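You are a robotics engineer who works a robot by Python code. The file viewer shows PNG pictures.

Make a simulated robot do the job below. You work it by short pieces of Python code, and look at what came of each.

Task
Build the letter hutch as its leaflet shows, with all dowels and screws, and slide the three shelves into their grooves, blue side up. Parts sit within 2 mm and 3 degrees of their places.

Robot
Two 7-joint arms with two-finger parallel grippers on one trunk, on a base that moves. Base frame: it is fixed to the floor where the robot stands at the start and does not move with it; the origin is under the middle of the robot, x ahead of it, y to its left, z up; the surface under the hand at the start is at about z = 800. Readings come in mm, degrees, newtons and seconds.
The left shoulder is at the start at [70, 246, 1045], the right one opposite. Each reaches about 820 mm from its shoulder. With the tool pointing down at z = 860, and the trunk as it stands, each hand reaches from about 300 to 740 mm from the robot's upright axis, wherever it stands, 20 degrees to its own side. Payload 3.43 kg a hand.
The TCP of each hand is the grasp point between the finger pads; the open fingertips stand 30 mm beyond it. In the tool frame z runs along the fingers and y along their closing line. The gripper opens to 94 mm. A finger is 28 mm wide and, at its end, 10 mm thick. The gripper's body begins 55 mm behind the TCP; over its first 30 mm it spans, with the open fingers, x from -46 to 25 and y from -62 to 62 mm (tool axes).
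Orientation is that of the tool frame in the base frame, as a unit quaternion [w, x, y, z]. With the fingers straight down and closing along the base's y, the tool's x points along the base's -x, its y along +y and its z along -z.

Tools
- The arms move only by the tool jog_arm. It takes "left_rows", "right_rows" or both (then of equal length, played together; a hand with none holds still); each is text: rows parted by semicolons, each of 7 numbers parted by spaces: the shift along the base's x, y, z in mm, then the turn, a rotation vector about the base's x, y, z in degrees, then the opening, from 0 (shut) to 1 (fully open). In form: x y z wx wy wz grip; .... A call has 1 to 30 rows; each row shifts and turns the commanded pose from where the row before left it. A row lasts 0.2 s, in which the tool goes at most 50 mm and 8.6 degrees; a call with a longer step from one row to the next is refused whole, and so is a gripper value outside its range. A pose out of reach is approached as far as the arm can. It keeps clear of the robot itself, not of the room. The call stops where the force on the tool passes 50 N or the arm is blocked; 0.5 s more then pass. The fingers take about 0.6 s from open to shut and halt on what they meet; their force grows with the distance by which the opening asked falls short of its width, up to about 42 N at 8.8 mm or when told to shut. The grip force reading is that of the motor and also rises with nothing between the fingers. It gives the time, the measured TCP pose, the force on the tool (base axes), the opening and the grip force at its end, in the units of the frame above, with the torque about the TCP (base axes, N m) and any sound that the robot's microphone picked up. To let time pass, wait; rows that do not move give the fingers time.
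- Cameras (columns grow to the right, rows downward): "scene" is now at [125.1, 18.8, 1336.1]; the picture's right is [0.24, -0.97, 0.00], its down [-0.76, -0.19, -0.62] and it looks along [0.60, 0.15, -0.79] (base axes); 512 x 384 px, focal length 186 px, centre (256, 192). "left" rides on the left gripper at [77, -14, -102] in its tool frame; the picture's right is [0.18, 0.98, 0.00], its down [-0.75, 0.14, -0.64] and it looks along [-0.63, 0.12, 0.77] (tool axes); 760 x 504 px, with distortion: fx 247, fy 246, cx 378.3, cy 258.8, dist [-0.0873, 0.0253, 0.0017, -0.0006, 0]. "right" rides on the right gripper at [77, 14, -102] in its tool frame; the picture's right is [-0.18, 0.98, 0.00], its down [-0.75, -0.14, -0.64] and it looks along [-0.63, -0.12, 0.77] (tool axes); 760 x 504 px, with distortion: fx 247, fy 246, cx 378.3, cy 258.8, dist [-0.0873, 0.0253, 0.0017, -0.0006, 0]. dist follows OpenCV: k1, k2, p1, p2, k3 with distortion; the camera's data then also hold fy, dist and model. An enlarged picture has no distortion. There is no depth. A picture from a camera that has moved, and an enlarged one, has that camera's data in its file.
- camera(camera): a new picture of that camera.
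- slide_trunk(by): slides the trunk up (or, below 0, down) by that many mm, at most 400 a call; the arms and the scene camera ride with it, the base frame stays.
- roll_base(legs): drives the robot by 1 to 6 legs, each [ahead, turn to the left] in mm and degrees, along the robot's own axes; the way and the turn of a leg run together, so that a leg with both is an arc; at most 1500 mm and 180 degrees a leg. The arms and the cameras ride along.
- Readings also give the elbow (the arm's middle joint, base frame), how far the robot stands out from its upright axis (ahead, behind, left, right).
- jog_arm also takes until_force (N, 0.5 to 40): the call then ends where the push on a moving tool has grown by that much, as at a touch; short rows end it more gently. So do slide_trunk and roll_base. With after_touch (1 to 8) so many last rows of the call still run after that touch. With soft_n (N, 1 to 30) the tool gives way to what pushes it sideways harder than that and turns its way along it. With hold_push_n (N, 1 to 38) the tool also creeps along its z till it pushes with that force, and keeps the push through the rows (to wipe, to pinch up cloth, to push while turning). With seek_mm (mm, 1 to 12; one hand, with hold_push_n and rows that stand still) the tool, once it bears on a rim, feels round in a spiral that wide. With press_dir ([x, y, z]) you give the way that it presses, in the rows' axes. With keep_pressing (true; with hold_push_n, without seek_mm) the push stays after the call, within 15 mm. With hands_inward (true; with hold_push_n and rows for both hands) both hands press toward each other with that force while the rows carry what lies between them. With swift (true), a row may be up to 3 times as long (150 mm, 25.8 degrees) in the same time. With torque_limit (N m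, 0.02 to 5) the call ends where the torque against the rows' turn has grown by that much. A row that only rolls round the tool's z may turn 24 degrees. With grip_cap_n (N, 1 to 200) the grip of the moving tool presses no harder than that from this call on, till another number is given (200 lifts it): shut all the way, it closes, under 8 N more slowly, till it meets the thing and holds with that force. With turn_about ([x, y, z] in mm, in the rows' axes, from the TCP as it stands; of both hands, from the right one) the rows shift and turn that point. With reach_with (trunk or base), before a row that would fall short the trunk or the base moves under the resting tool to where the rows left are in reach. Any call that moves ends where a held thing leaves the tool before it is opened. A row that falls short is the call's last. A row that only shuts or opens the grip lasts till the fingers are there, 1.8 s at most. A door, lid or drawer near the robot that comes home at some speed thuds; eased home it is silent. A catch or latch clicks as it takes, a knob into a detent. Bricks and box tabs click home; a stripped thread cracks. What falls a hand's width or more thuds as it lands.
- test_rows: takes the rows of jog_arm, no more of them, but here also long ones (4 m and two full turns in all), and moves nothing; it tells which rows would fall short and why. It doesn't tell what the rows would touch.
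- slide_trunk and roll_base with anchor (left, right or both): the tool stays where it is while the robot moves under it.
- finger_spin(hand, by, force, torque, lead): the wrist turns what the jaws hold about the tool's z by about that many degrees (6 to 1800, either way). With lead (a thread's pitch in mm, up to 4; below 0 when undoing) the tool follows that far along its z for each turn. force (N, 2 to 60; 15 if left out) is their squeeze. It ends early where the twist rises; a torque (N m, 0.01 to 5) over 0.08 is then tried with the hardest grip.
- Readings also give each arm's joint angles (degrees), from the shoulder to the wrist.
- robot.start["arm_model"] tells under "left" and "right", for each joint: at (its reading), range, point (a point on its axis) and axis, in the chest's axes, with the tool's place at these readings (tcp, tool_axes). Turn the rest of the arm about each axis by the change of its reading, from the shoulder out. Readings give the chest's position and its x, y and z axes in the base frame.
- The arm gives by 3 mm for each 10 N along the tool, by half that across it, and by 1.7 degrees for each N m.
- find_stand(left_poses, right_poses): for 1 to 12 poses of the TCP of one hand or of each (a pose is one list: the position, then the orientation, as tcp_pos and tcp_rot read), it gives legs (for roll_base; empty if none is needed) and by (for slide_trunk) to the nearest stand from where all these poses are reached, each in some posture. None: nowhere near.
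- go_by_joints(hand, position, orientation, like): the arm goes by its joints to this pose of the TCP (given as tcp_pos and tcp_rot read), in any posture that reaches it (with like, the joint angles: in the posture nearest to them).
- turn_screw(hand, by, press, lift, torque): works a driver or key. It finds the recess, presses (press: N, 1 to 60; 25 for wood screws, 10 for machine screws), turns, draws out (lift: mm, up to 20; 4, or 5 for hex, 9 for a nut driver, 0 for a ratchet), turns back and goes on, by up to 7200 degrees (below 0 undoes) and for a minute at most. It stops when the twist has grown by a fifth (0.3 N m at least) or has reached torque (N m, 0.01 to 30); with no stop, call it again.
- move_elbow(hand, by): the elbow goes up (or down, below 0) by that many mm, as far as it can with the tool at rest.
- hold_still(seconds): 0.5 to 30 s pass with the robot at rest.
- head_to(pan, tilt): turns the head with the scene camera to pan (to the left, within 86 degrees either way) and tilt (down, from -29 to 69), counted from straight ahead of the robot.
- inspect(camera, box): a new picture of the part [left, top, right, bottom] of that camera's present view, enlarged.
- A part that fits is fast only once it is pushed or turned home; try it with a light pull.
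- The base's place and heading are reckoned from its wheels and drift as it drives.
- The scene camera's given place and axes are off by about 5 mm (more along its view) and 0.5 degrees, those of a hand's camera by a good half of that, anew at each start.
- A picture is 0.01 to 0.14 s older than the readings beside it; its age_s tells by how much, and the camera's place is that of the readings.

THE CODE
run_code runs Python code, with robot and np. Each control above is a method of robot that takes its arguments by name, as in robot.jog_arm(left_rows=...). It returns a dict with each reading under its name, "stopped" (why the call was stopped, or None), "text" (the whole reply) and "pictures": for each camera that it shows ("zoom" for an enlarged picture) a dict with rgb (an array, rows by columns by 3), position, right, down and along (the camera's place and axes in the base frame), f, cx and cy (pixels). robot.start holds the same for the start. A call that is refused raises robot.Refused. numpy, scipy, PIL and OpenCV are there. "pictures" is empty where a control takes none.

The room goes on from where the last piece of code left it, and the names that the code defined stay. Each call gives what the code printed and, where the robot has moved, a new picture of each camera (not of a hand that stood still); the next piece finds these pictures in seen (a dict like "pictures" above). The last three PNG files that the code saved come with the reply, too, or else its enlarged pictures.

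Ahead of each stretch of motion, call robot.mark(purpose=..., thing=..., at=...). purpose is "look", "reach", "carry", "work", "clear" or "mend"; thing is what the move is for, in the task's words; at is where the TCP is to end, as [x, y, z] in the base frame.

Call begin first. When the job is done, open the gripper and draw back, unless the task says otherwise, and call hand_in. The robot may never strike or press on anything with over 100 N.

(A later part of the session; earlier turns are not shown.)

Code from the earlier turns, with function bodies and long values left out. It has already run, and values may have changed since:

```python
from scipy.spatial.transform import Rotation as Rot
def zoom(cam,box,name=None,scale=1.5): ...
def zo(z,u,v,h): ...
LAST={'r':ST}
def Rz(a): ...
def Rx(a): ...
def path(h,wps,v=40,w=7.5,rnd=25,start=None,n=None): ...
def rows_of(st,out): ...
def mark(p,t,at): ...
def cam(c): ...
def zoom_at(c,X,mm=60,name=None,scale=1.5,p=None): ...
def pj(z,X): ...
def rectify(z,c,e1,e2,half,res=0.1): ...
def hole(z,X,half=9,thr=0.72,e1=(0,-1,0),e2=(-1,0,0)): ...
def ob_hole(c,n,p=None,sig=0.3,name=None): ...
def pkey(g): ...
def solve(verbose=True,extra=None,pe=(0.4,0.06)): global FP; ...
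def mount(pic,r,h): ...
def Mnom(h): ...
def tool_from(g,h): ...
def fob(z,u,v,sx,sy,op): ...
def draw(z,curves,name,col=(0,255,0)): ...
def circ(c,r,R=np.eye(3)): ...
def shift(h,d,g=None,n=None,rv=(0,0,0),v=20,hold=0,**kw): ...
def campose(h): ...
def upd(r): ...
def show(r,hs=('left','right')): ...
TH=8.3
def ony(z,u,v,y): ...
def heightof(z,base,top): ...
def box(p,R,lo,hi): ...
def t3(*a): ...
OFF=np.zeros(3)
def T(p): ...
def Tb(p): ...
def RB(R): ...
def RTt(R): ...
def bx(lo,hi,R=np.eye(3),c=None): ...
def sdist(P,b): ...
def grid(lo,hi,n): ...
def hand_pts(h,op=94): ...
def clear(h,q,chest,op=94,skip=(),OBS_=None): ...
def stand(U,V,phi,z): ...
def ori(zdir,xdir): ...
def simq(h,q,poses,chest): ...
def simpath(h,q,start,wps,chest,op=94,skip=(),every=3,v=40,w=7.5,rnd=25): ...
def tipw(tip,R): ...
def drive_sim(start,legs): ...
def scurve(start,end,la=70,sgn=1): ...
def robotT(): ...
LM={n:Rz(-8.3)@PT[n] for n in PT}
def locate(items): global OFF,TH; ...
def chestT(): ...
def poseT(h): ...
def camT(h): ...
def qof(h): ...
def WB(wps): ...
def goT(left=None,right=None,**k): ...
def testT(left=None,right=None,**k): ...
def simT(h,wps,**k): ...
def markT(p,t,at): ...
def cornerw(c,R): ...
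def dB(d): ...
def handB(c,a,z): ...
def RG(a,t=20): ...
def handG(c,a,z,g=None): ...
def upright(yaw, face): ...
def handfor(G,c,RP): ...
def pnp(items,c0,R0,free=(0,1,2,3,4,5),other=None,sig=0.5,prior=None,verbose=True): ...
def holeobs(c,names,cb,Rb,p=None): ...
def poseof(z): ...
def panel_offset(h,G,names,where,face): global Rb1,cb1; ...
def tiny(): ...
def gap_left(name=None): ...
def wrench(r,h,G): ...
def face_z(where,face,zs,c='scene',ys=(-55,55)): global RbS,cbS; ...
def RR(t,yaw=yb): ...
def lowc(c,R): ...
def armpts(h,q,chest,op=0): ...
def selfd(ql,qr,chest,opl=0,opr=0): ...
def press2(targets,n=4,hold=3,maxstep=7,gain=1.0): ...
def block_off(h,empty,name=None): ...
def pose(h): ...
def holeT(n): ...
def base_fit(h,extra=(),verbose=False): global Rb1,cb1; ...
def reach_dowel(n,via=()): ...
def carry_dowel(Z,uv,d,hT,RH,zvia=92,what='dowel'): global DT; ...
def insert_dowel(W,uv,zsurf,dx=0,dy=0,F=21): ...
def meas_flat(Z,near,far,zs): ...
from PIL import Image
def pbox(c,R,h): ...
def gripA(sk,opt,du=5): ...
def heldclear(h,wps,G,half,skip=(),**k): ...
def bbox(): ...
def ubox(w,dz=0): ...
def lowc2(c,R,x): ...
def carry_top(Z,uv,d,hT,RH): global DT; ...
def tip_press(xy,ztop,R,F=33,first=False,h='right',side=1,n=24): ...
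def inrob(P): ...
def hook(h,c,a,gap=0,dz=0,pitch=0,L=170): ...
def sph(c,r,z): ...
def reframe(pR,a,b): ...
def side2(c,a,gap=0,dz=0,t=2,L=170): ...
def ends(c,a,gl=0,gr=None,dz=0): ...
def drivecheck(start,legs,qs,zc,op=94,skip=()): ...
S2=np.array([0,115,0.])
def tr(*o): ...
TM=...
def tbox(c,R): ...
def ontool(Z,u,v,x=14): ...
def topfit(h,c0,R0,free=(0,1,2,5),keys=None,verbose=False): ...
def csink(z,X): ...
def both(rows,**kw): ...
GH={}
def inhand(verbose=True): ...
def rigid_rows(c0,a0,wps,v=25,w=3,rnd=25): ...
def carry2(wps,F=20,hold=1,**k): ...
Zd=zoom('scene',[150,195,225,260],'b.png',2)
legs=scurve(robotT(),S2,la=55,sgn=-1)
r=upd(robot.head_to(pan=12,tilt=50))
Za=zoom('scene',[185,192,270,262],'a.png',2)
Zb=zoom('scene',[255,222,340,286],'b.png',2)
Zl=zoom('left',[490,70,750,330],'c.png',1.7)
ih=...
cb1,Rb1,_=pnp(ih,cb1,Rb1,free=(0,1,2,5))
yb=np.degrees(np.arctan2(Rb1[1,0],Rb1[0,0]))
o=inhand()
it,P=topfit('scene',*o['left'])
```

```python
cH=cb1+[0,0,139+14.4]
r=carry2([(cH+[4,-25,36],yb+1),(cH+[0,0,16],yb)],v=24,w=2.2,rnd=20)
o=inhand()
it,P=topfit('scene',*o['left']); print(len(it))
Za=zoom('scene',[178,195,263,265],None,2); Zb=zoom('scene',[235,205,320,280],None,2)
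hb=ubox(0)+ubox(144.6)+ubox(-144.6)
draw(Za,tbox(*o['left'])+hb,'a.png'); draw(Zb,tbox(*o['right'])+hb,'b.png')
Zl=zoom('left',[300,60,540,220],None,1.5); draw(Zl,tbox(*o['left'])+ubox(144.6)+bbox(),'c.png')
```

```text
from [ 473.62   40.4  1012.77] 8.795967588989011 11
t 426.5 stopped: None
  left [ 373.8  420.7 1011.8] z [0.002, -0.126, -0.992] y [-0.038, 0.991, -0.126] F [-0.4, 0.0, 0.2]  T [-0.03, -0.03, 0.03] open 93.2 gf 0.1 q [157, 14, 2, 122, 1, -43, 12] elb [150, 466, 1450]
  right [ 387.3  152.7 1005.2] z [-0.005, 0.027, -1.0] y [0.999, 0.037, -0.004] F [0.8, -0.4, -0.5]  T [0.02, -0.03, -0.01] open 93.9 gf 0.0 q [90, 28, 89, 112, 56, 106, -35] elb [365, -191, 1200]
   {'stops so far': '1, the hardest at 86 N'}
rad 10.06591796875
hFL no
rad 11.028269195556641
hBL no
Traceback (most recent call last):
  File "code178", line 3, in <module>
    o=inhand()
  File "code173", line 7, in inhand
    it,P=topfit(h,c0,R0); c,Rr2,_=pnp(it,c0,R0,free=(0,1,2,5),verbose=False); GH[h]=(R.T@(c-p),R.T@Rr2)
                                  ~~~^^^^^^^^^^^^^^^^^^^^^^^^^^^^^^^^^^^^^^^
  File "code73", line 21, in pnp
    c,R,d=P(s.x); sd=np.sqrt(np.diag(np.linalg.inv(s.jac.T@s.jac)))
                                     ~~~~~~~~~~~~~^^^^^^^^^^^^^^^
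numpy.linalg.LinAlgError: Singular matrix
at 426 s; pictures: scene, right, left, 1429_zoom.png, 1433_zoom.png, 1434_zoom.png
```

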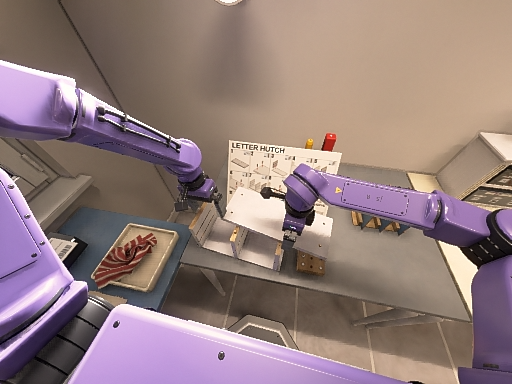

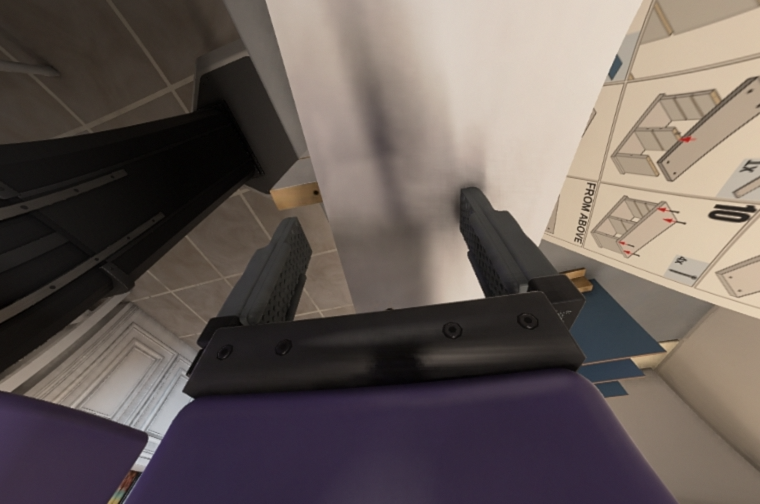

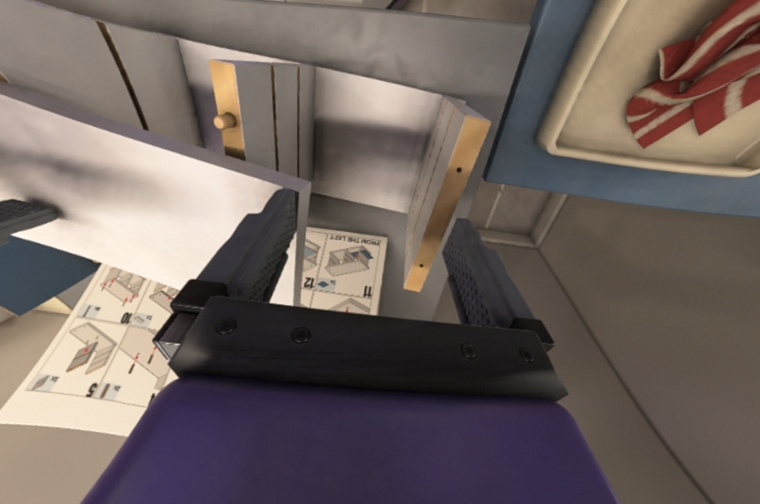

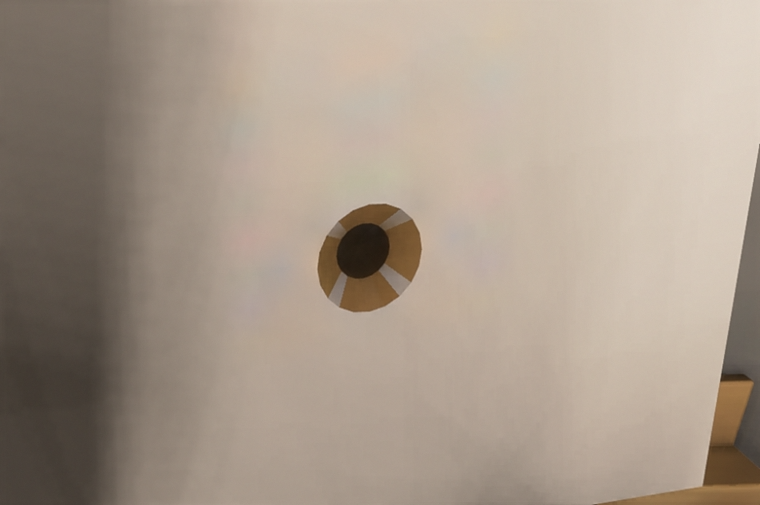

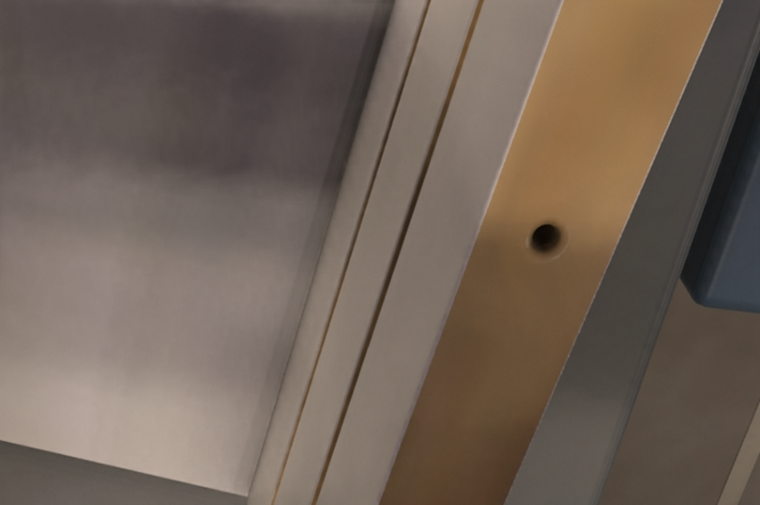

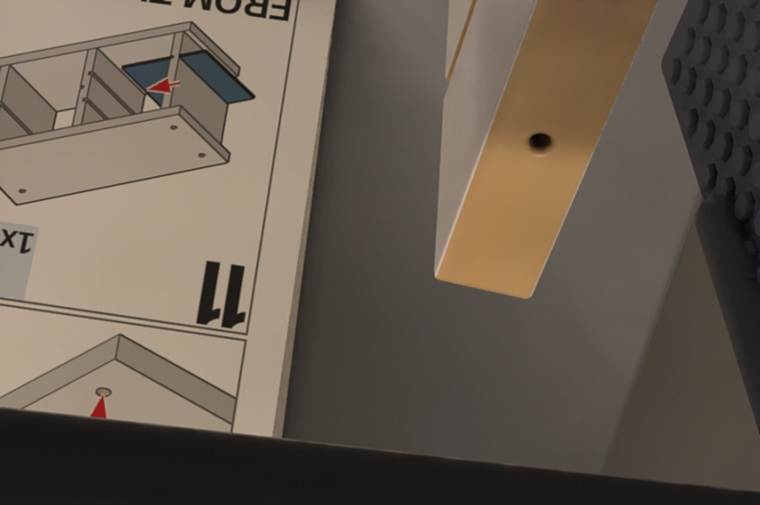

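```python
print(r['text'])
Za=zoom('scene',[205,178,345,283],'a.png',2.2)
Zl=zoom('left',[60,40,400,290],'b.png',1.5)
Zr=zoom('right',[240,0,660,320],'c.png',1.5)
print(poseT('left')[0],poseT('right')[0])
```

```text
t: 426.5
left_tcp_pos: [373.8, 420.7, 1011.8]
left_tcp_rot: [0.0, -0.019, 0.998, -0.063]
left_force: [-0.4, 0.0, 0.2]
left_wrist_torque: [-0.03, -0.03, 0.03]
left_opening: 93.2
left_grasp_force: 0.1
left_joint angles: [157.4, 13.7, 2.0, 121.8, 0.8, -43.3, 11.5]
left_elbow: [149.5, 465.9, 1449.5]
right_tcp_pos: [387.3, 152.7, 1005.2]
right_tcp_rot: [-0.011, 0.694, 0.72, 0.008]
right_force: [0.8, -0.4, -0.5]
right_wrist_torque: [0.02, -0.03, -0.01]
right_opening: 93.9
right_grasp_force: 0.0
right_joint angles: [90.4, 28.4, 89.0, 112.3, 56.5, 106.1, -34.8]
right_elbow: [365.4, -191.3, 1200.2]
left joints allow a turn about the tool's z of: [240.0, -150.0]
right joints allow a turn about the tool's z of: [250.0, -140.0]
trunk travel left (down, up): [-780.0, 60.0]
robot x, y, heading: [-15.6, 129.5, 7.2]
stands out: [478.0, 272.0, 373.0, 416.0]
chest position: [-16.0, 125.4, 1198.8]
chest axes: [[0.9924, 0.1233, -0.0002], [-0.1233, 0.9924, 0.0001], [0.0002, -0.0001, 1.0]]
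head pan, tilt: [12.1, 50.1]
stops so far: 1, the hardest at 86 N
[ 431.91  358.04 1011.38] [ 406.97   90.29 1004.48]
at 426 s; pictures: a.png, b.png, c.png
```

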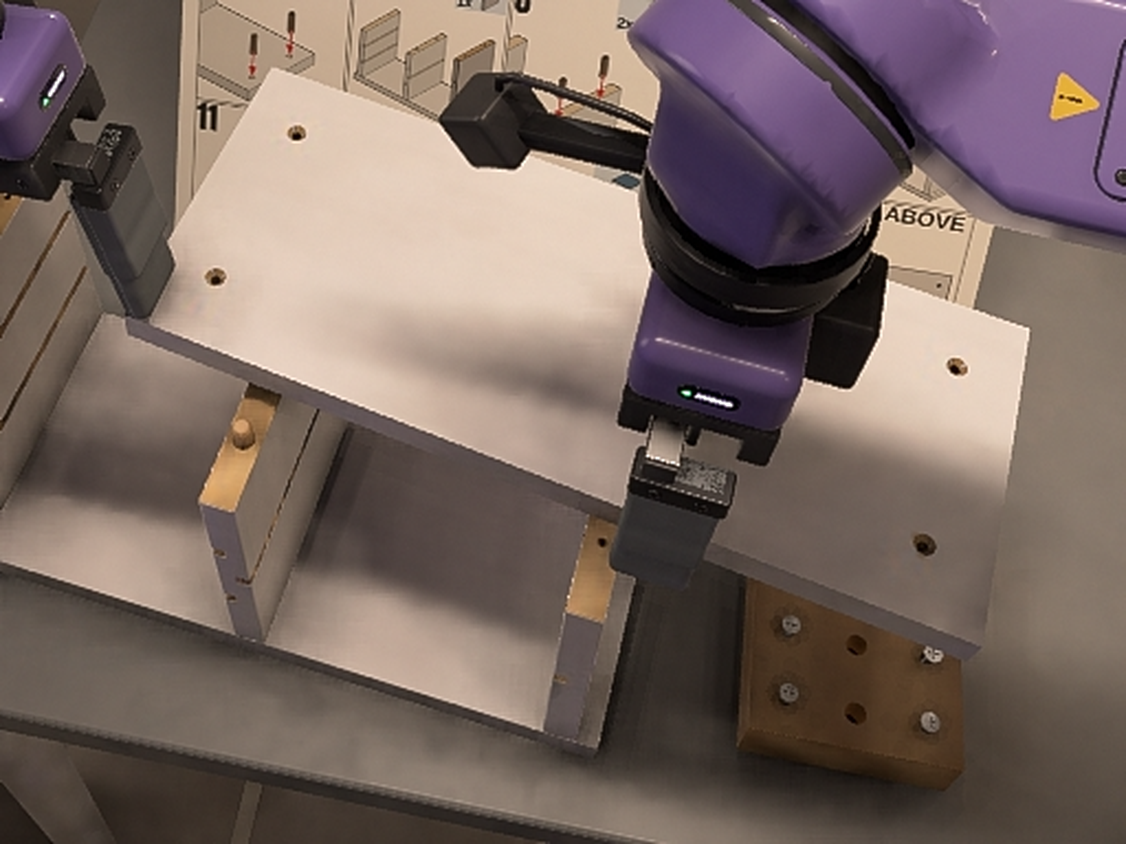

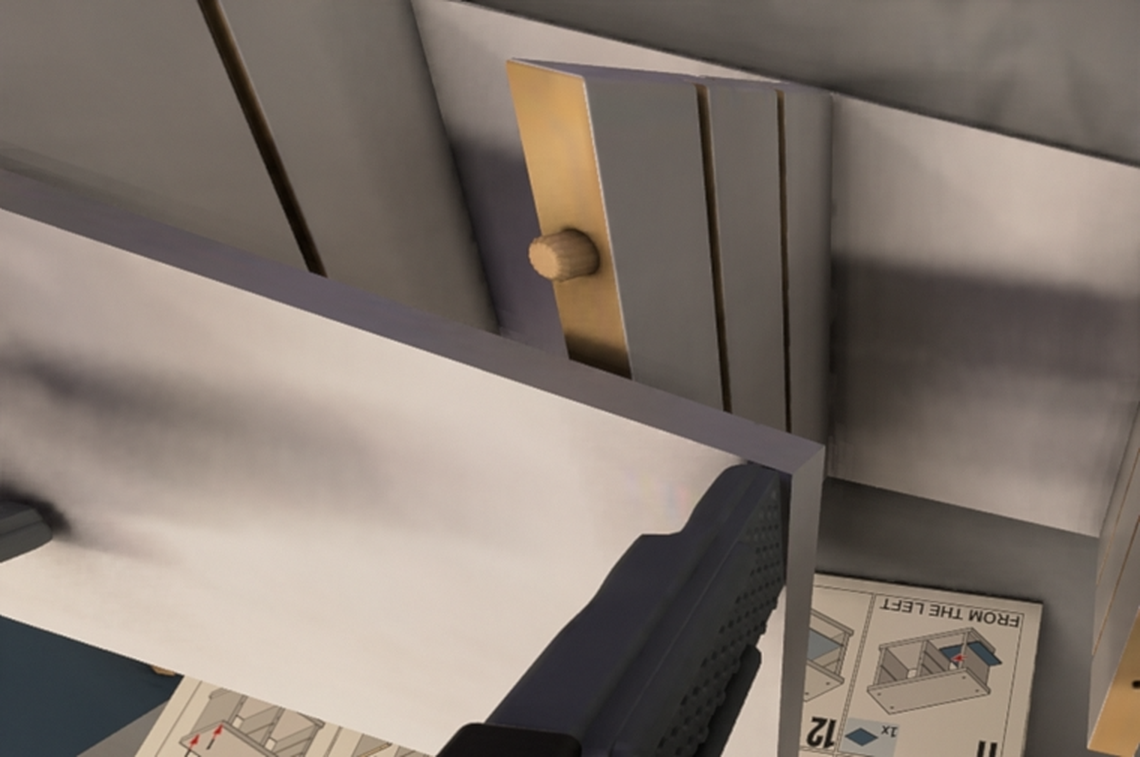

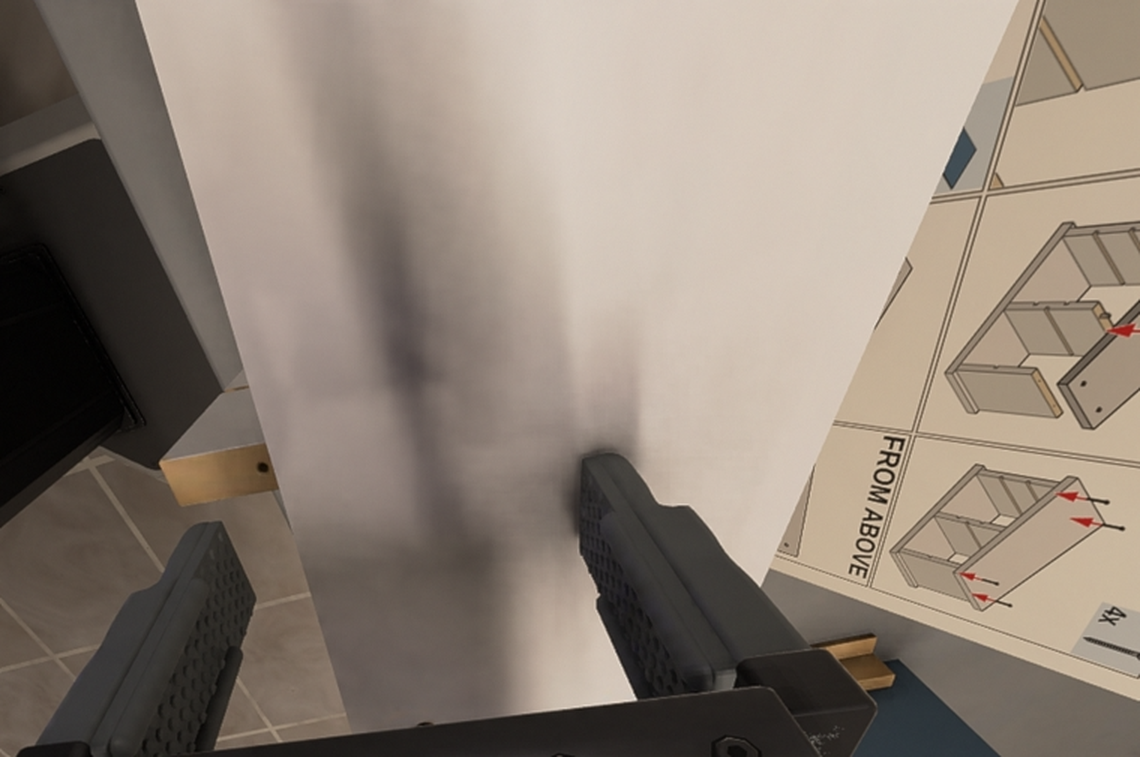

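```python
it=[(Za,271,68,TM['BL']),(Za,127,320,TM['FL']),(Za,1029,327,TM['BR']),(Za,981,644,TM['FR']),(Za,296,132,TM['hBL']),(Za,215,276,TM['hFL']),(Za,957,367,TM['hBR']),(Za,924,544,TM['hFR']),(Zl,791,474,TM['FL']),(Zl,823,446,(-70,170,-14.4))]
cB,RBd,_=pnp(it,[460,128,972],Rz(-4)@Rx(4),other=['left'],prior=(50,50,50,20,20,20))
print(Rot.from_matrix(RBd).as_euler('ZYX',degrees=True),'ends',cB+RBd@[0,170,0],cB+RBd@[0,-170,0])
ih=[(Za,602,541,(-40,-144.6,139)),(Za,242,427,(-39.8,0,149.5)),(Za,198,501,(-69.6,7.2,139)),(Za,235,512,(-69.6,-7.2,139)),(Za,565,615,(-69.6,-137.4,139)),(Za,603,624,(-69.6,-151.8,139)),(Za,598,745,(-69.7,-161.8,0)),(Za,105,314,(69.6,137.4,0))]
c_,R_,_=pnp(ih,cb1,Rb1,free=(0,1,2,5))
for nm,X in(('back dowel',c_+R_@[39.8,0,149.5]),('side back',c_+R_@[69.6,-151.8,139]),('side mid',c_+R_@[0,-151.8,139])): print(nm,RBd.T@(X-cB))
tiny()
```

```text
pnp [453.31 131.99 973.76] d [-6.69  3.99  1.76  0.23 -0.51 -6.02] sd [0.37 0.3  0.65 0.28 0.39 0.17] other [-1.03  0.21  2.37] 
  res [0.6, -1.1, -2.0, -3.1, -0.6, 0.0, 0.7, 1.4, 0.3, 1.6, 1.1, 2.5, -0.9, -1.3, 0.3, -0.4, 0.8, -1.1, -0.9, 1.1]
[-10.02  -0.48   4.29] ends [482.71 298.94 986.48] [423.91 -34.97 961.04]
pnp [426.13 253.1  814.78] d [ 0.82  0.16 -1.73  0.    0.   -0.1 ] sd [0.54 0.24 1.14 0.12] other [] 
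  res [0.1, 1.8, 0.7, -0.2, 1.4, 0.5, -0.7, -0.0, -0.1, -3.7, 0.4, -1.4, -1.3, 4.1, -0.9, -0.4]
back dowel [ -8.21 116.09 -18.14]
side back [ 31.29 -33.85 -17.75]
side mid [-38.16 -38.31 -16.84]
at 426 s; pictures: t.png
```

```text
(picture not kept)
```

```python
def endsR(c,Rb,gl,gr,dz=0):
    l=hook('left',(0,0,0),0,gl,dz); r_=side2((0,0,0),0,gr,dz)
    return {'left':(c+Rb@l[0],Rb@l[1]),'right':(c+Rb@r_[0],Rb@r_[1])}
cB=cB-[0,0,0.7]; RBd=Rz(-10)@Rx(4.29)
E=endsR(cB,RBd,5,5,22); pl,Rl=poseT('left'); pr,Rr0=poseT('right'); print(E['left'][0],E['right'][0])
wl=[(pl+[0,0,20],Rl),(E['left'][0]+[0,0,4],E['left'][1]),E['left']]; wr=[(pr+[0,0,14],Rr0),(E['right'][0]+[0,20,18],E['right'][1]),E['right']]
ql,_=simT('left',wl,every=20,v=25,rnd=8); qr,_=simT('right',wr,every=20,v=25,rnd=8)
markT('mend','top board',endsR(cB,RBd,0,0)['right'][0])
r=goT(left=wl,right=wr,v=25,rnd=8,hold=1)
def tbox(c,R): return [np.array([Tb(x) for x in s_]) for s_ in box(c,R,(-70,-170,-14.4),(70,170,0))]+[circ(Tb(c+R@np.array(TM[k])),4.2) for k in TM if k[0]=='h']
Zl=zoom('left',[330,60,600,320],None,1.5); draw(Zl,tbox(cB,RBd),'a.png')
Zr=zoom('right',[200,80,560,260],None,1.5); draw(Zr,tbox(cB,RBd),'b.png')
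```

```text
[ 475.58  258.28 1029.45] [419.9  -57.53 998.23]
0 [ 432.  358. 1019.] [159  13   3 122   2 -45  12] e0.0 sw13 [(50, 'fing', 'B'), (72, 'fing', 'D'), (113, 'body', 'B')]
6 [ 476.  258. 1029.] [152   0  15 109   7 -50  22] e0.0 sw7 [(73, 'fing', 'D'), (88, 'fing', 'B'), (109, 'fing', 'A')]
worst ((50, 'fing', 'B'), 0)
0 [ 407.   90. 1012.] [ 91  29  89 113  57 107 -35] e0.0 sw89 [(48, 'fing', 'A'), (111, 'body', 'A'), (140, 'wrist', 'A')]
8 [420. -58. 998.] [ 88  60  90 124  59 100 -48] e0.0 sw90 [(142, 'fing', 'block'), (143, 'fing', 'A'), (156, 'cam', 'A')]
worst ((48, 'fing', 'A'), 0)
t 428.9 stopped: None
  left [ 432.9  328.  1029.6] z [-0.005, -0.056, -0.998] y [0.036, 0.998, -0.056] F [-0.6, -0.1, -0.4]  T [0.01, 0.0, 0.0] open 93.2 gf 0.2 q [152, 0, 15, 109, 7, -51, 22] elb [185, 395, 1440]
  right [ 421.     8.7 1000.4] z [0.0, 0.109, -0.994] y [1.0, -0.031, -0.003] F [-0.3, 1.0, 0.3]  T [-0.05, -0.01, -0.03] open 93.9 gf 0.1 q [89, 59, 90, 123, 60, 100, -48] elb [284, -322, 1192]
   {'stops so far': '1, the hardest at 86 N'}
at 429 s; pictures: scene, right, left, a.png, b.png
```

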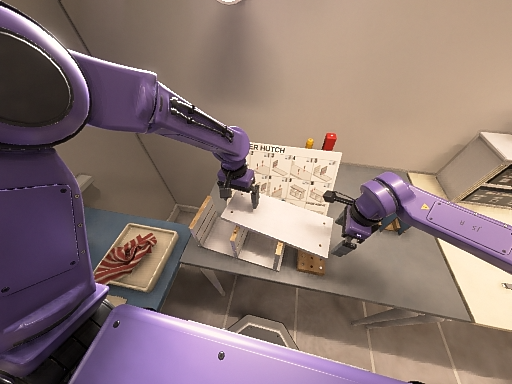

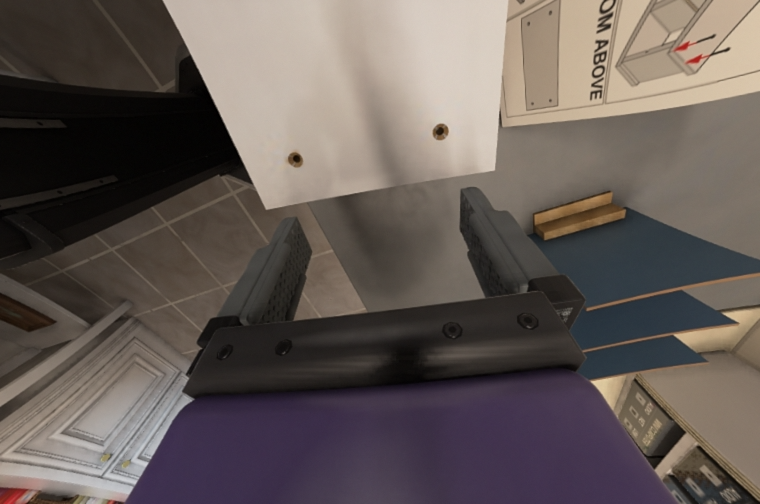

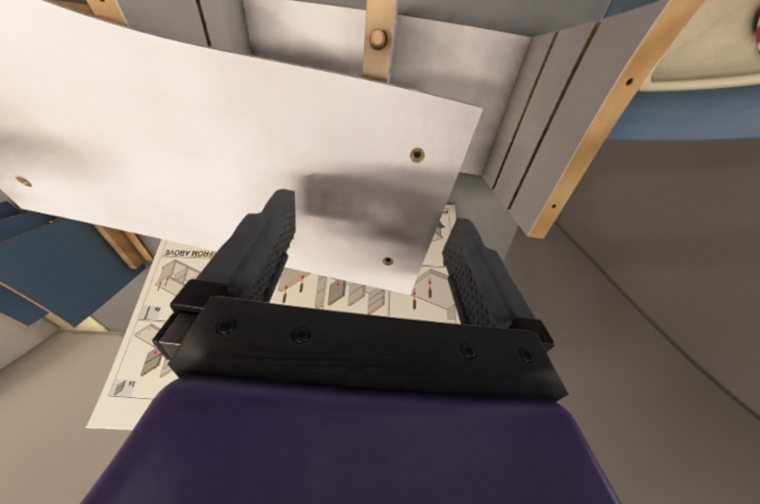

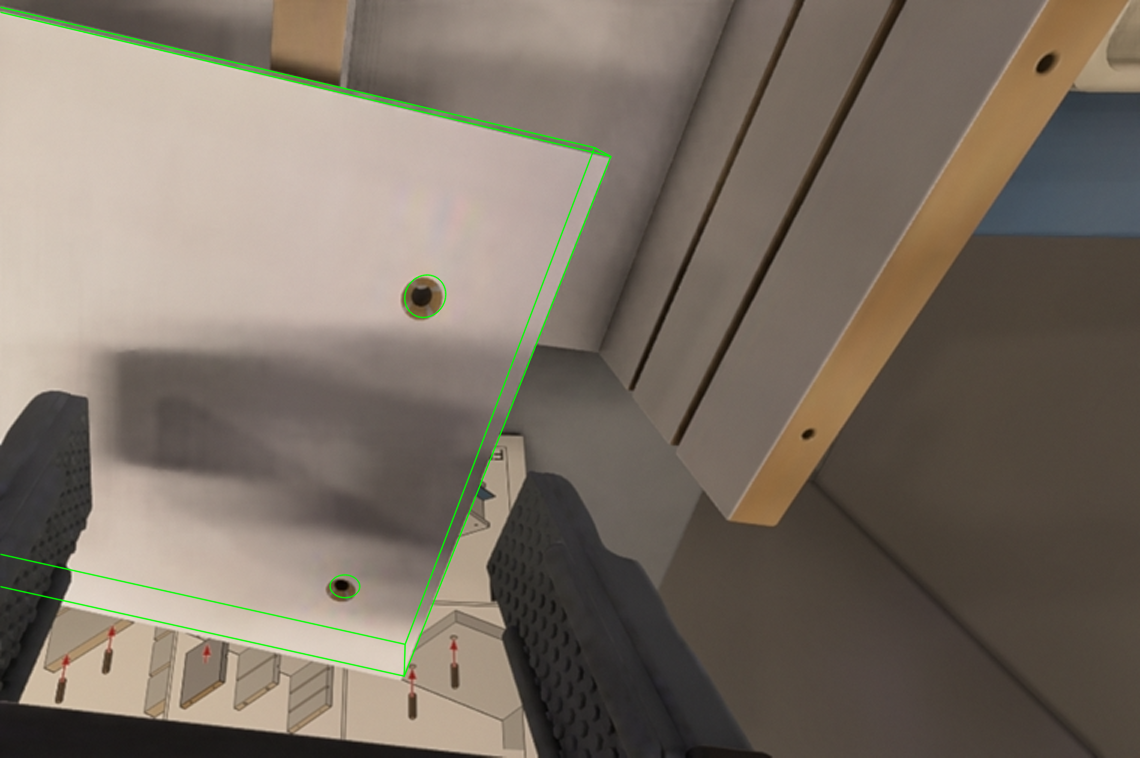

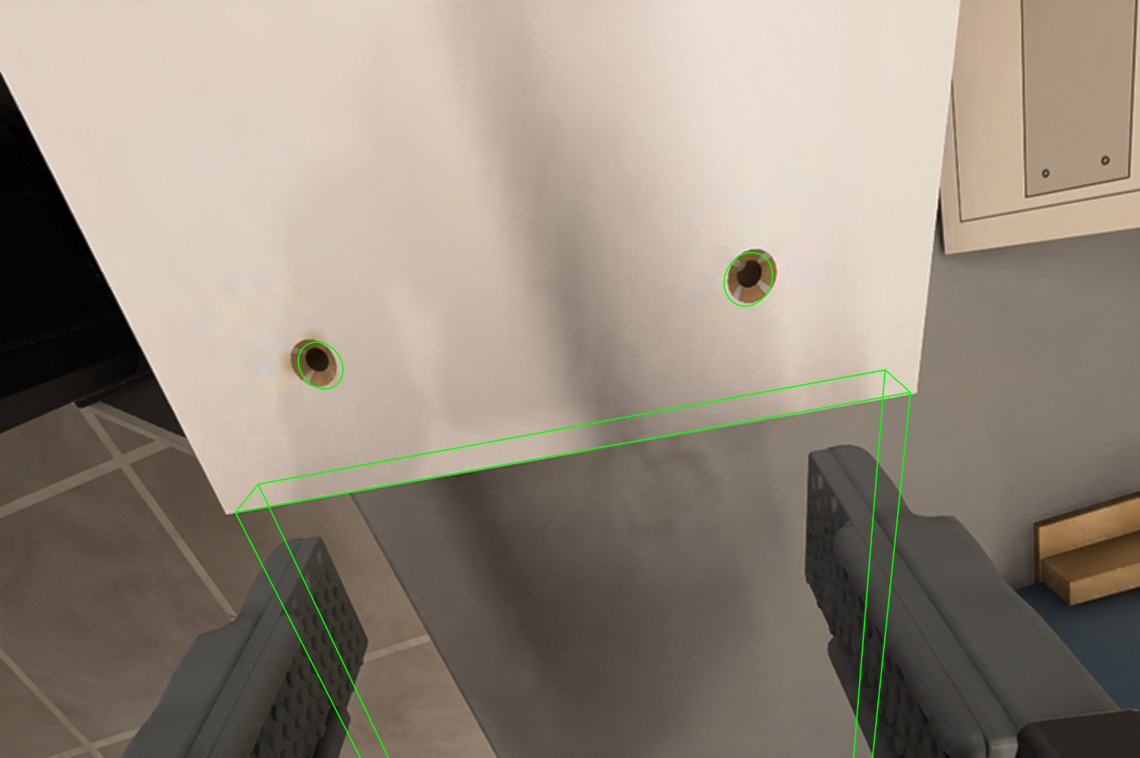

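```python
cL,RL,_=pnp([(Zl,611,157,TM['FL']),(Zl,403,680,TM['BL']),(Zl,422.5,298.5,TM['hFL']),(Zl,341.5,589.5,TM['hBL'])],cB,RBd,free=(0,1,2,5))
cR,RR_,_=pnp([(Zr,227,514,TM['FR']),(Zr,917,393,TM['BR']),(Zr,314,363,TM['hFR']),(Zr,752.5,276,TM['hBR'])],cB,RBd,free=(0,1,2,5))
ROLL=8.2
def endsR(c,Rb,gl,gr,dz=0):
    l=hook('left',(0,0,0),0,gl,dz-0.5); r_=side2((0,0,0),0,gr,dz-0.7,t=2.7)
    return {'left':(c+Rb@l[0],Rb@l[1]),'right':(c+Rb@r_[0],Rb@r_[1])}
EL=lambda dz:endsR(cL,RL,2.2,2.2,dz)['left']; ER=lambda dz:endsR(cR,RR_,2.2,1.5,dz)['right']
r=goT(left=[EL(14),EL(0)],right=[ER(14),ER(0)],v=5,rnd=1,hold=1,until_force=3)
GH.clear(); o=inhand(); tiny()
```

```text
pnp [452.98 131.34 974.86] d [-0.33 -0.65  1.8   0.    0.   -0.06] sd [0.45 0.16 0.4  0.15] other [] 
  res [-0.3, -0.1, -0.8, -0.0, 0.3, -0.2, 0.8, 0.4]
pnp [453.99 132.85 976.34] d [ 0.68  0.86  3.28  0.    0.   -0.17] sd [0.35 0.13 0.31 0.11] other [] 
  res [-0.0, -0.7, 0.4, -0.4, -0.1, 0.5, -0.2, 0.5]
t 430.5 stopped: None
  left [ 431.4  325.2 1010.3] z [-0.003, -0.064, -0.998] y [0.036, 0.997, -0.064] F [-0.2, 0.7, -0.3]  T [-0.02, 0.02, 0.02] open 93.2 gf 0.0 q [149, 0, 15, 109, 6, -47, 21] elb [196, 392, 1433]
  right [420.2  10.2 978.6] z [0.006, 0.12, -0.993] y [0.999, -0.033, 0.002] F [-0.1, 0.5, -0.2]  T [-0.02, -0.02, -0.01] open 93.9 gf 0.0 q [86, 59, 88, 123, 58, 96, -46] elb [285, -321, 1183]
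   {'stops so far': '1, the hardest at 86 N'}
left 2 [452.13 131.53 974.62] -10.23 contact [ -0.19 171.17 -10.27]
right 2 [454.49 133.62 977.66] -10.41 contact [   0.86 -173.02  -13.88]
at 431 s; pictures: scene, right, left, t.png
```

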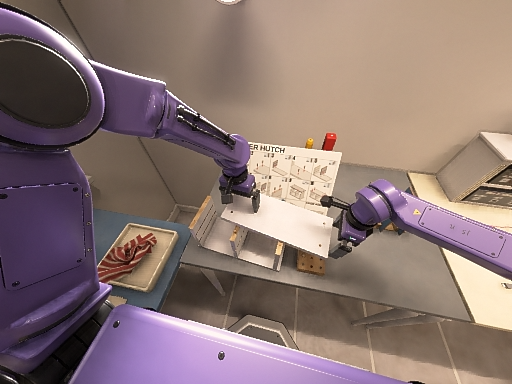

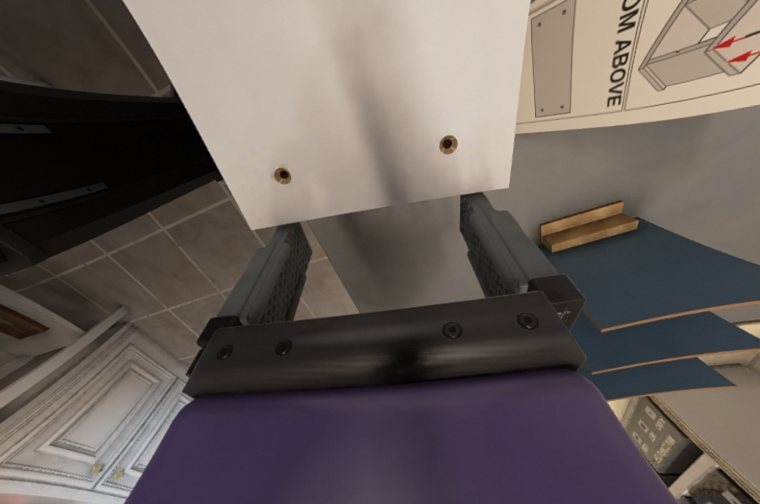

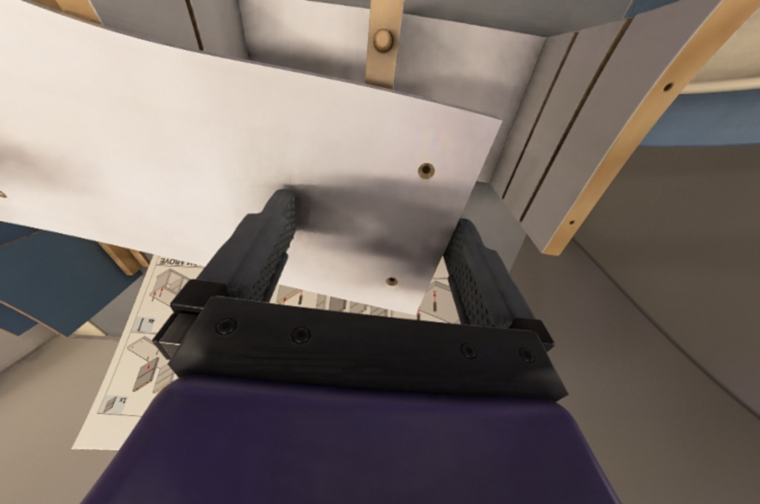

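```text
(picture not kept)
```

```python
ax=dB(RL@[0,1,0])
r=upd(robot.jog_arm(left_rows='%.2f %.2f %.2f 0 0 0 1;0 0 0 0 0 0 1'%tuple(-1.3*ax),right_rows='%.2f %.2f %.2f 0 0 0 1;0 0 0 0 0 0 1'%tuple(1.9*ax+[0,0,0.8]))); show(r)
r=both([[0,0,0]]*4,hold_push_n=26,hands_inward=True)
o=inhand()
def rigid_rows(c0,R0,wps,v=25,w=3,rnd=25):
    st,o=path('right',[(Tb(c),RB(R)) for c,R in wps],start=(Tb(c0),RB(R0),1),v=v,w=w,rnd=rnd)
    return [np.array([float(x) for x in r_.split()[:6]]) for r_ in rows_of(st,o)]
def carry3(c0,R0,wps,F=26,hold=1,**k):
    rows=rigid_rows(c0,R0,wps,**k); ta=(Tb(c0)-np.array(LAST['r']['right_tcp_pos'])).tolist()
    print('rows',len(rows))
    return both(rows+[np.zeros(6)]*hold,hold_push_n=F,hands_inward=True,turn_about=ta)
markT('carry','top board',side2(cH,yb)[0])
c0=cB+[0,0,0.7]
r=carry3(c0,RBd,[(c0+[0,0,6],RBd),(c0+[0,0,15],Rz(-10))],v=2.5,w=0.7,rnd=2)
o=inhand(); tiny()
```

```text
t 431.1 stopped: None
  left [ 430.5  323.4 1010.9] z [-0.003, -0.064, -0.998] y [0.036, 0.997, -0.064] F [-0.4, 0.5, -0.1]  T [0.0, -0.03, -0.01] open 93.2 gf 0.1 q [149, 0, 15, 110, 6, -47, 21] elb [195, 394, 1433]
  right [420.8  13.7 977.9] z [0.006, 0.117, -0.993] y [0.999, -0.033, 0.002] F [-0.2, 0.1, 0.1]  T [-0.05, 0.01, -0.04] open 93.9 gf 0.1 q [86, 58, 88, 123, 58, 97, -46] elb [287, -319, 1187]
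   {'stops so far': '1, the hardest at 86 N'}
t 432.0 stopped: None
  left [ 429.7  323.5 1010.4] z [-0.001, -0.038, -0.999] y [0.036, 0.999, -0.038] F [0.2, 26.0, 2.2] [0.81, 18.12, 0.99] T [0.87, -0.02, -0.04] open 94.1 gf 3.3 q [150, -2, 15, 109, 6, -48, 22] elb [196, 383, 1430]
  right [420.5  15.  979.2] z [0.006, 0.095, -0.996] y [0.999, -0.038, 0.002] F [-1.3, -26.0, -3.4] [-1.21, -19.46, -1.48] T [-0.8, 0.05, 0.14] open 93.9 gf 0.0 q [87, 57, 88, 122, 58, 98, -45] elb [291, -312, 1187]
   {'stops so far': '1, the hardest at 86 N'}
left 2 [453.3  133.63 971.66] -10.32 contact [ -1.09 169.51 -10.33]
right 2 [454.85 133.6  973.54] -10.37 contact [   1.01 -170.81  -14.35]
rows 11
t 434.6 stopped: None
  left [ 432.3  326.9 1014.3] z [-0.002, -0.11, -0.994] y [0.038, 0.993, -0.11] F [1.5, 24.3, -2.0]  T [0.75, -0.03, -0.09] open 94.1 gf 3.6 q [149, 3, 15, 109, 7, -48, 19] elb [192, 407, 1432]
  right [ 421.2   17.2 1006.7] z [0.002, 0.021, -1.0] y [0.999, -0.041, 0.001] F [-0.6, -24.8, -3.4]  T [-0.71, 0.03, 0.12] open 93.9 gf 0.2 q [93, 54, 87, 122, 58, 106, -47] elb [300, -299, 1204]
   {'stops so far': '1, the hardest at 86 N'}
left 2 [454.75 132.43 984.46] -10.45 contact [ -1.14 169.62 -10.17]
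right 2 [454.74 134.27 984.88] -10.62 contact [   1.03 -170.83  -11.63]
at 435 s; pictures: scene, right, left, t.png
```

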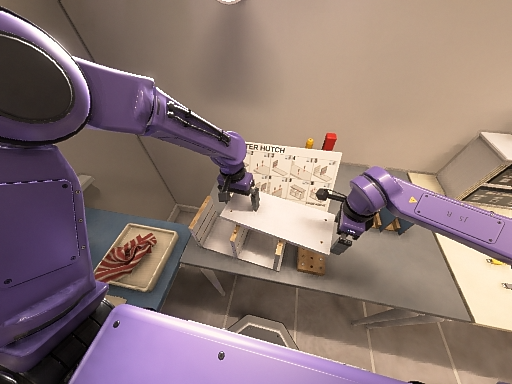

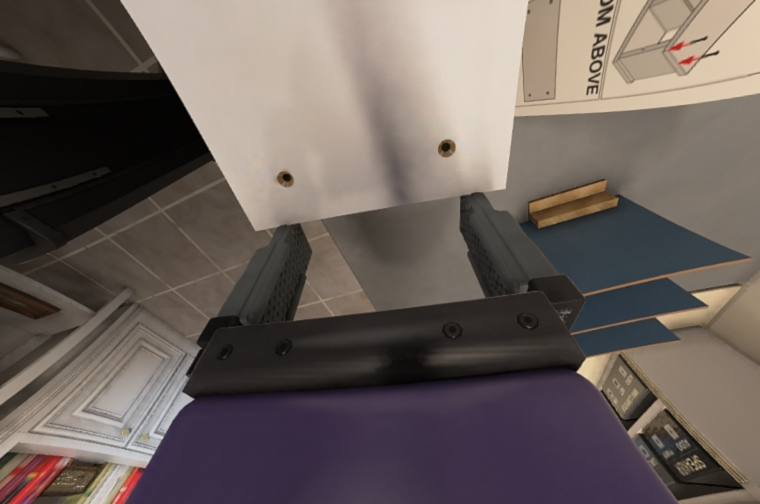

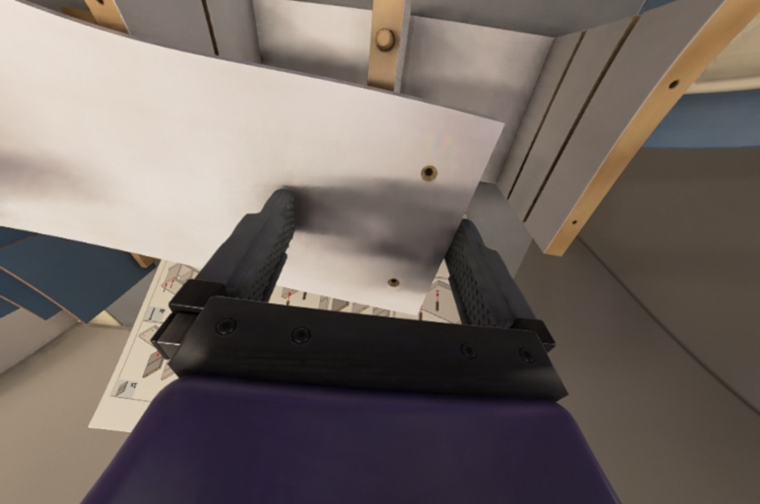

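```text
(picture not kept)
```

```python
o=inhand()
c0=(o['left'][0]+o['right'][0])/2
Za=zoom('scene',[210,180,345,281],None,2.0); draw(Za,tbox(c0,Rz(-10.5)),'a.png')
zl=o['left'][0]+o['left'][1]@[0,144.6,0]; zr=o['right'][0]+o['right'][1]@[0,-144.6,0]; print(zl,zr)
it,P=topfit('scene',c0,Rz(-10.5)); print(len(it))
if len(it)>=3: cS,RS,_=pnp(it,c0,Rz(-10.5),prior=(5,5,5,2,2,2))
```

```text
left 2 [454.77 132.45 984.41] -10.45 contact [ -1.19 169.61 -10.13]
right 2 [454.66 134.34 985.04] -10.6 contact [   1.06 -170.88  -11.79]
[481.   274.59 988.39] [428.07  -7.76 988.44]
rad 10.036070251464844
hBL no
3
pnp [453.55 133.79 987.83] d [-1.17  0.39  3.11  0.37 -0.16 -0.24] sd [0.52 0.41 0.8  0.61 0.83 0.37] other [] 
  res [0.1, 0.0, -0.0, -0.1, -0.0, 0.0]
at 435 s; pictures: a.png
```

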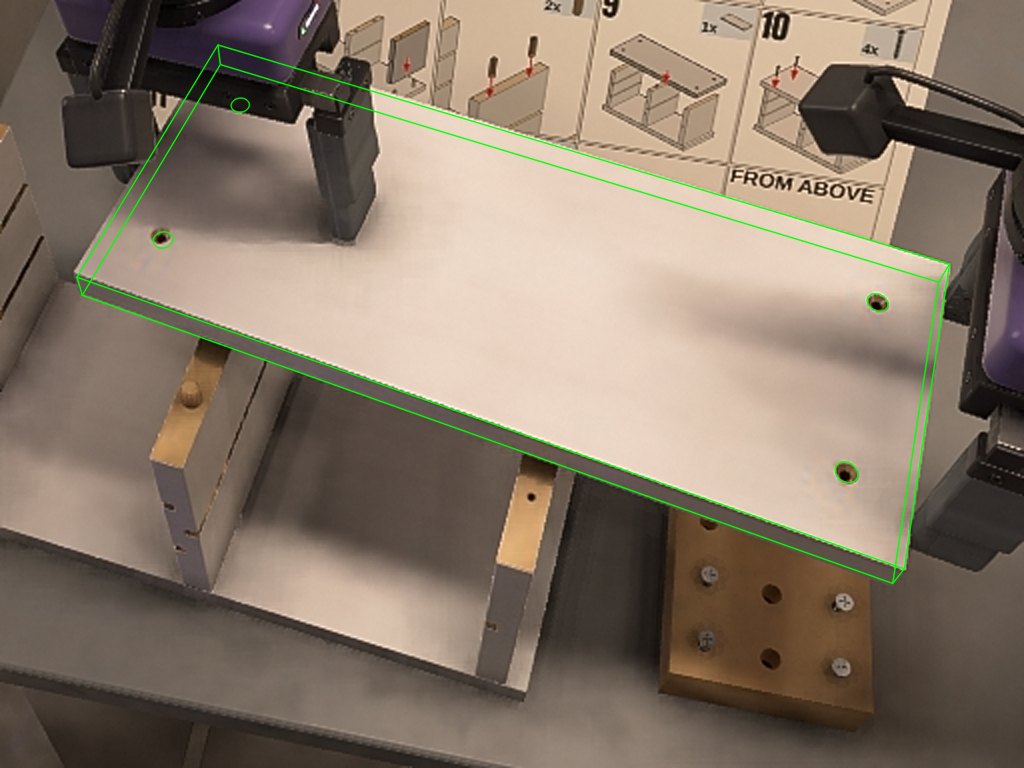

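```python
def level_inhand(verbose=True):
    out={}
    for h in('left','right'):
        P=cam(h); p,R=poseof(P); c0=p+R@GH[h][0]; R0=R@GH[h][1]; a=np.degrees(np.arctan2(R0[1,0],R0[0,0])); s=1 if h=='left' else -1
        e=c0+R0@[0,s*144.6,0]; R0=Rz(a); c0=e-R0@[0,s*144.6,0]
        it,P=topfit(h,c0,R0); c,Rr2,_=pnp(it,c0,R0,free=(0,1,2,5),verbose=False); GH[h]=(R.T@(c-p),R.T@Rr2); out[h]=c+Rr2@[0,s*144.6,0]
        if verbose: print(h,out[h],'contact',Rr2.T@(p+R@([0,47,29.3] if s>0 else [14,0,29.3])-c))
    d=out['left']-out['right']; a=np.degrees(np.arctan2(-d[0],d[1])); ro=np.degrees(np.arctan2(d[2],np.hypot(*d[:2])))
    c=(out['left']+out['right'])/2
    if verbose: print('centre',c,'yaw',a,'roll',ro,'span',np.linalg.norm(d))
    return c,a,ro
c0,a0,ro=level_inhand()
c1=cH+[0,0,17]; mid=c0+(c1-c0)*0.35
r=carry3(c0,Rz(a0),[(mid,Rz(a0+(yb-a0)*0.35))],v=5,w=0.5,rnd=2,hold=0)
c0,a0,ro=level_inhand(); tiny()
```

```text
left [480.96 274.59 988.46] contact [ -1.13 169.89  -9.5 ]
right [428.08  -7.78 988.34] contact [   1.06 -171.13  -11.08]
centre [454.52 133.4  988.4 ] yaw -10.606857536830724 roll 0.023795826930104503 span 287.27823422430777
rows 11
t 437.3 stopped: None
  left [ 413.5  367.3 1014.9] z [0.005, -0.114, -0.993] y [0.01, 0.993, -0.114] F [0.9, 25.1, -2.6]  T [0.79, 0.03, -0.11] open 94.1 gf 3.7 q [152, 7, 10, 115, 4, -46, 16] elb [178, 429, 1442]
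  right [ 410.    57.2 1006. ] z [0.002, 0.021, -1.0] y [1.0, -0.017, 0.001] F [0.7, -24.5, -2.6]  T [-0.74, -0.04, 0.05] open 93.9 gf 0.0 q [93, 47, 87, 120, 58, 105, -42] elb [324, -275, 1207]
   {'stops so far': '1, the hardest at 86 N'}
left [464.84 317.99 987.55] contact [ -1.09 169.88  -9.64]
right [420.75  33.14 987.65] contact [   1.03 -171.14  -10.99]
centre [442.8  175.57 987.6 ] yaw -8.79801436298273 roll -0.020398517288668944 span 288.23722603018086
at 437 s; pictures: scene, right, left, t.png
```

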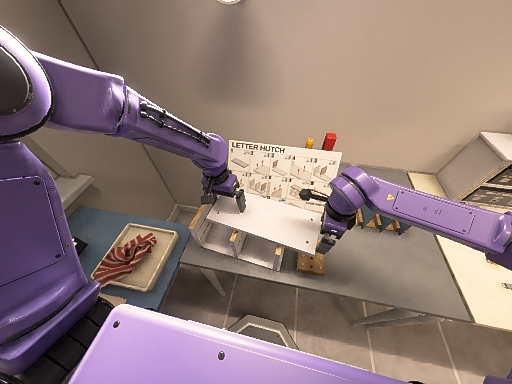

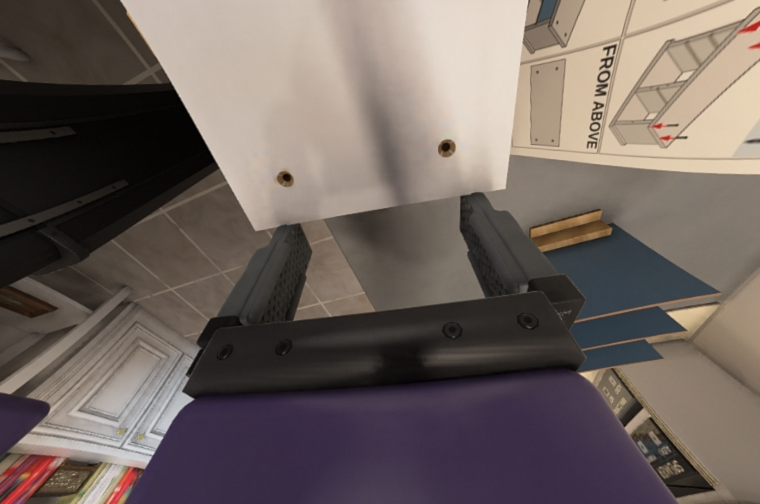

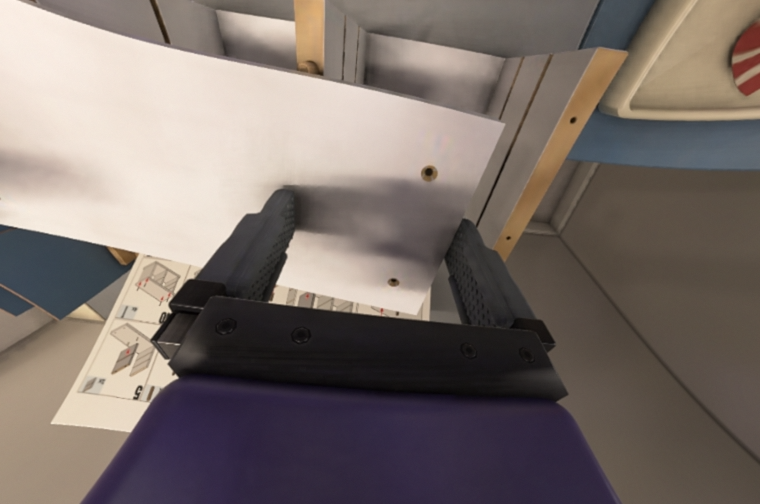

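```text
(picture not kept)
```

```python
c1=cH+[0,0,14.5]
r=carry3(c0,Rz(a0),[(c1+[0,-8,1.5],Rz(yb)),(c1,Rz(yb))],v=5,w=0.5,rnd=3,hold=1)
c0,a0,ro=level_inhand()
Za=zoom('scene',[178,197,263,268],None,2); Zb=zoom('scene',[222,210,307,280],None,2)
hb=ubox(0)+ubox(144.6)+ubox(-144.6)
draw(Za,tbox(c0,Rz(a0))+hb,'a.png'); draw(Zb,tbox(c0,Rz(a0))+hb,'b.png')
Zl=zoom('left',[200,50,540,230],None,1.5); draw(Zl,tbox(c0,Rz(a0))+hb+bbox(),'c.png')
```

```text
rows 18
t 441.4 stopped: None
  left [ 379.   440.4 1011.2] z [0.01, -0.11, -0.994] y [-0.038, 0.993, -0.11] F [-0.8, 26.3, -3.3]  T [0.8, -0.02, -0.13] open 94.1 gf 3.6 q [158, 14, 0, 121, 0, -44, 10] elb [146, 467, 1448]
  right [ 391.8  129.9 1002.6] z [-0.0, 0.017, -1.0] y [0.999, 0.034, 0.0] F [0.7, -25.7, -1.9]  T [-0.7, 0.01, 0.11] open 93.9 gf 0.0 q [92, 32, 87, 115, 58, 105, -36] elb [357, -205, 1206]
   {'stops so far': '1, the hardest at 86 N'}
left [442.33 395.89 985.71] contact [ -1.03 169.93  -9.53]
right [411.51 108.88 985.35] contact [   1.03 -171.22  -11.01]
centre [426.92 252.38 985.53] yaw -6.129166995618152 roll 0.07252412722481269 span 288.66883015358235
at 441 s; pictures: scene, right, left, a.png, b.png, c.png
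```

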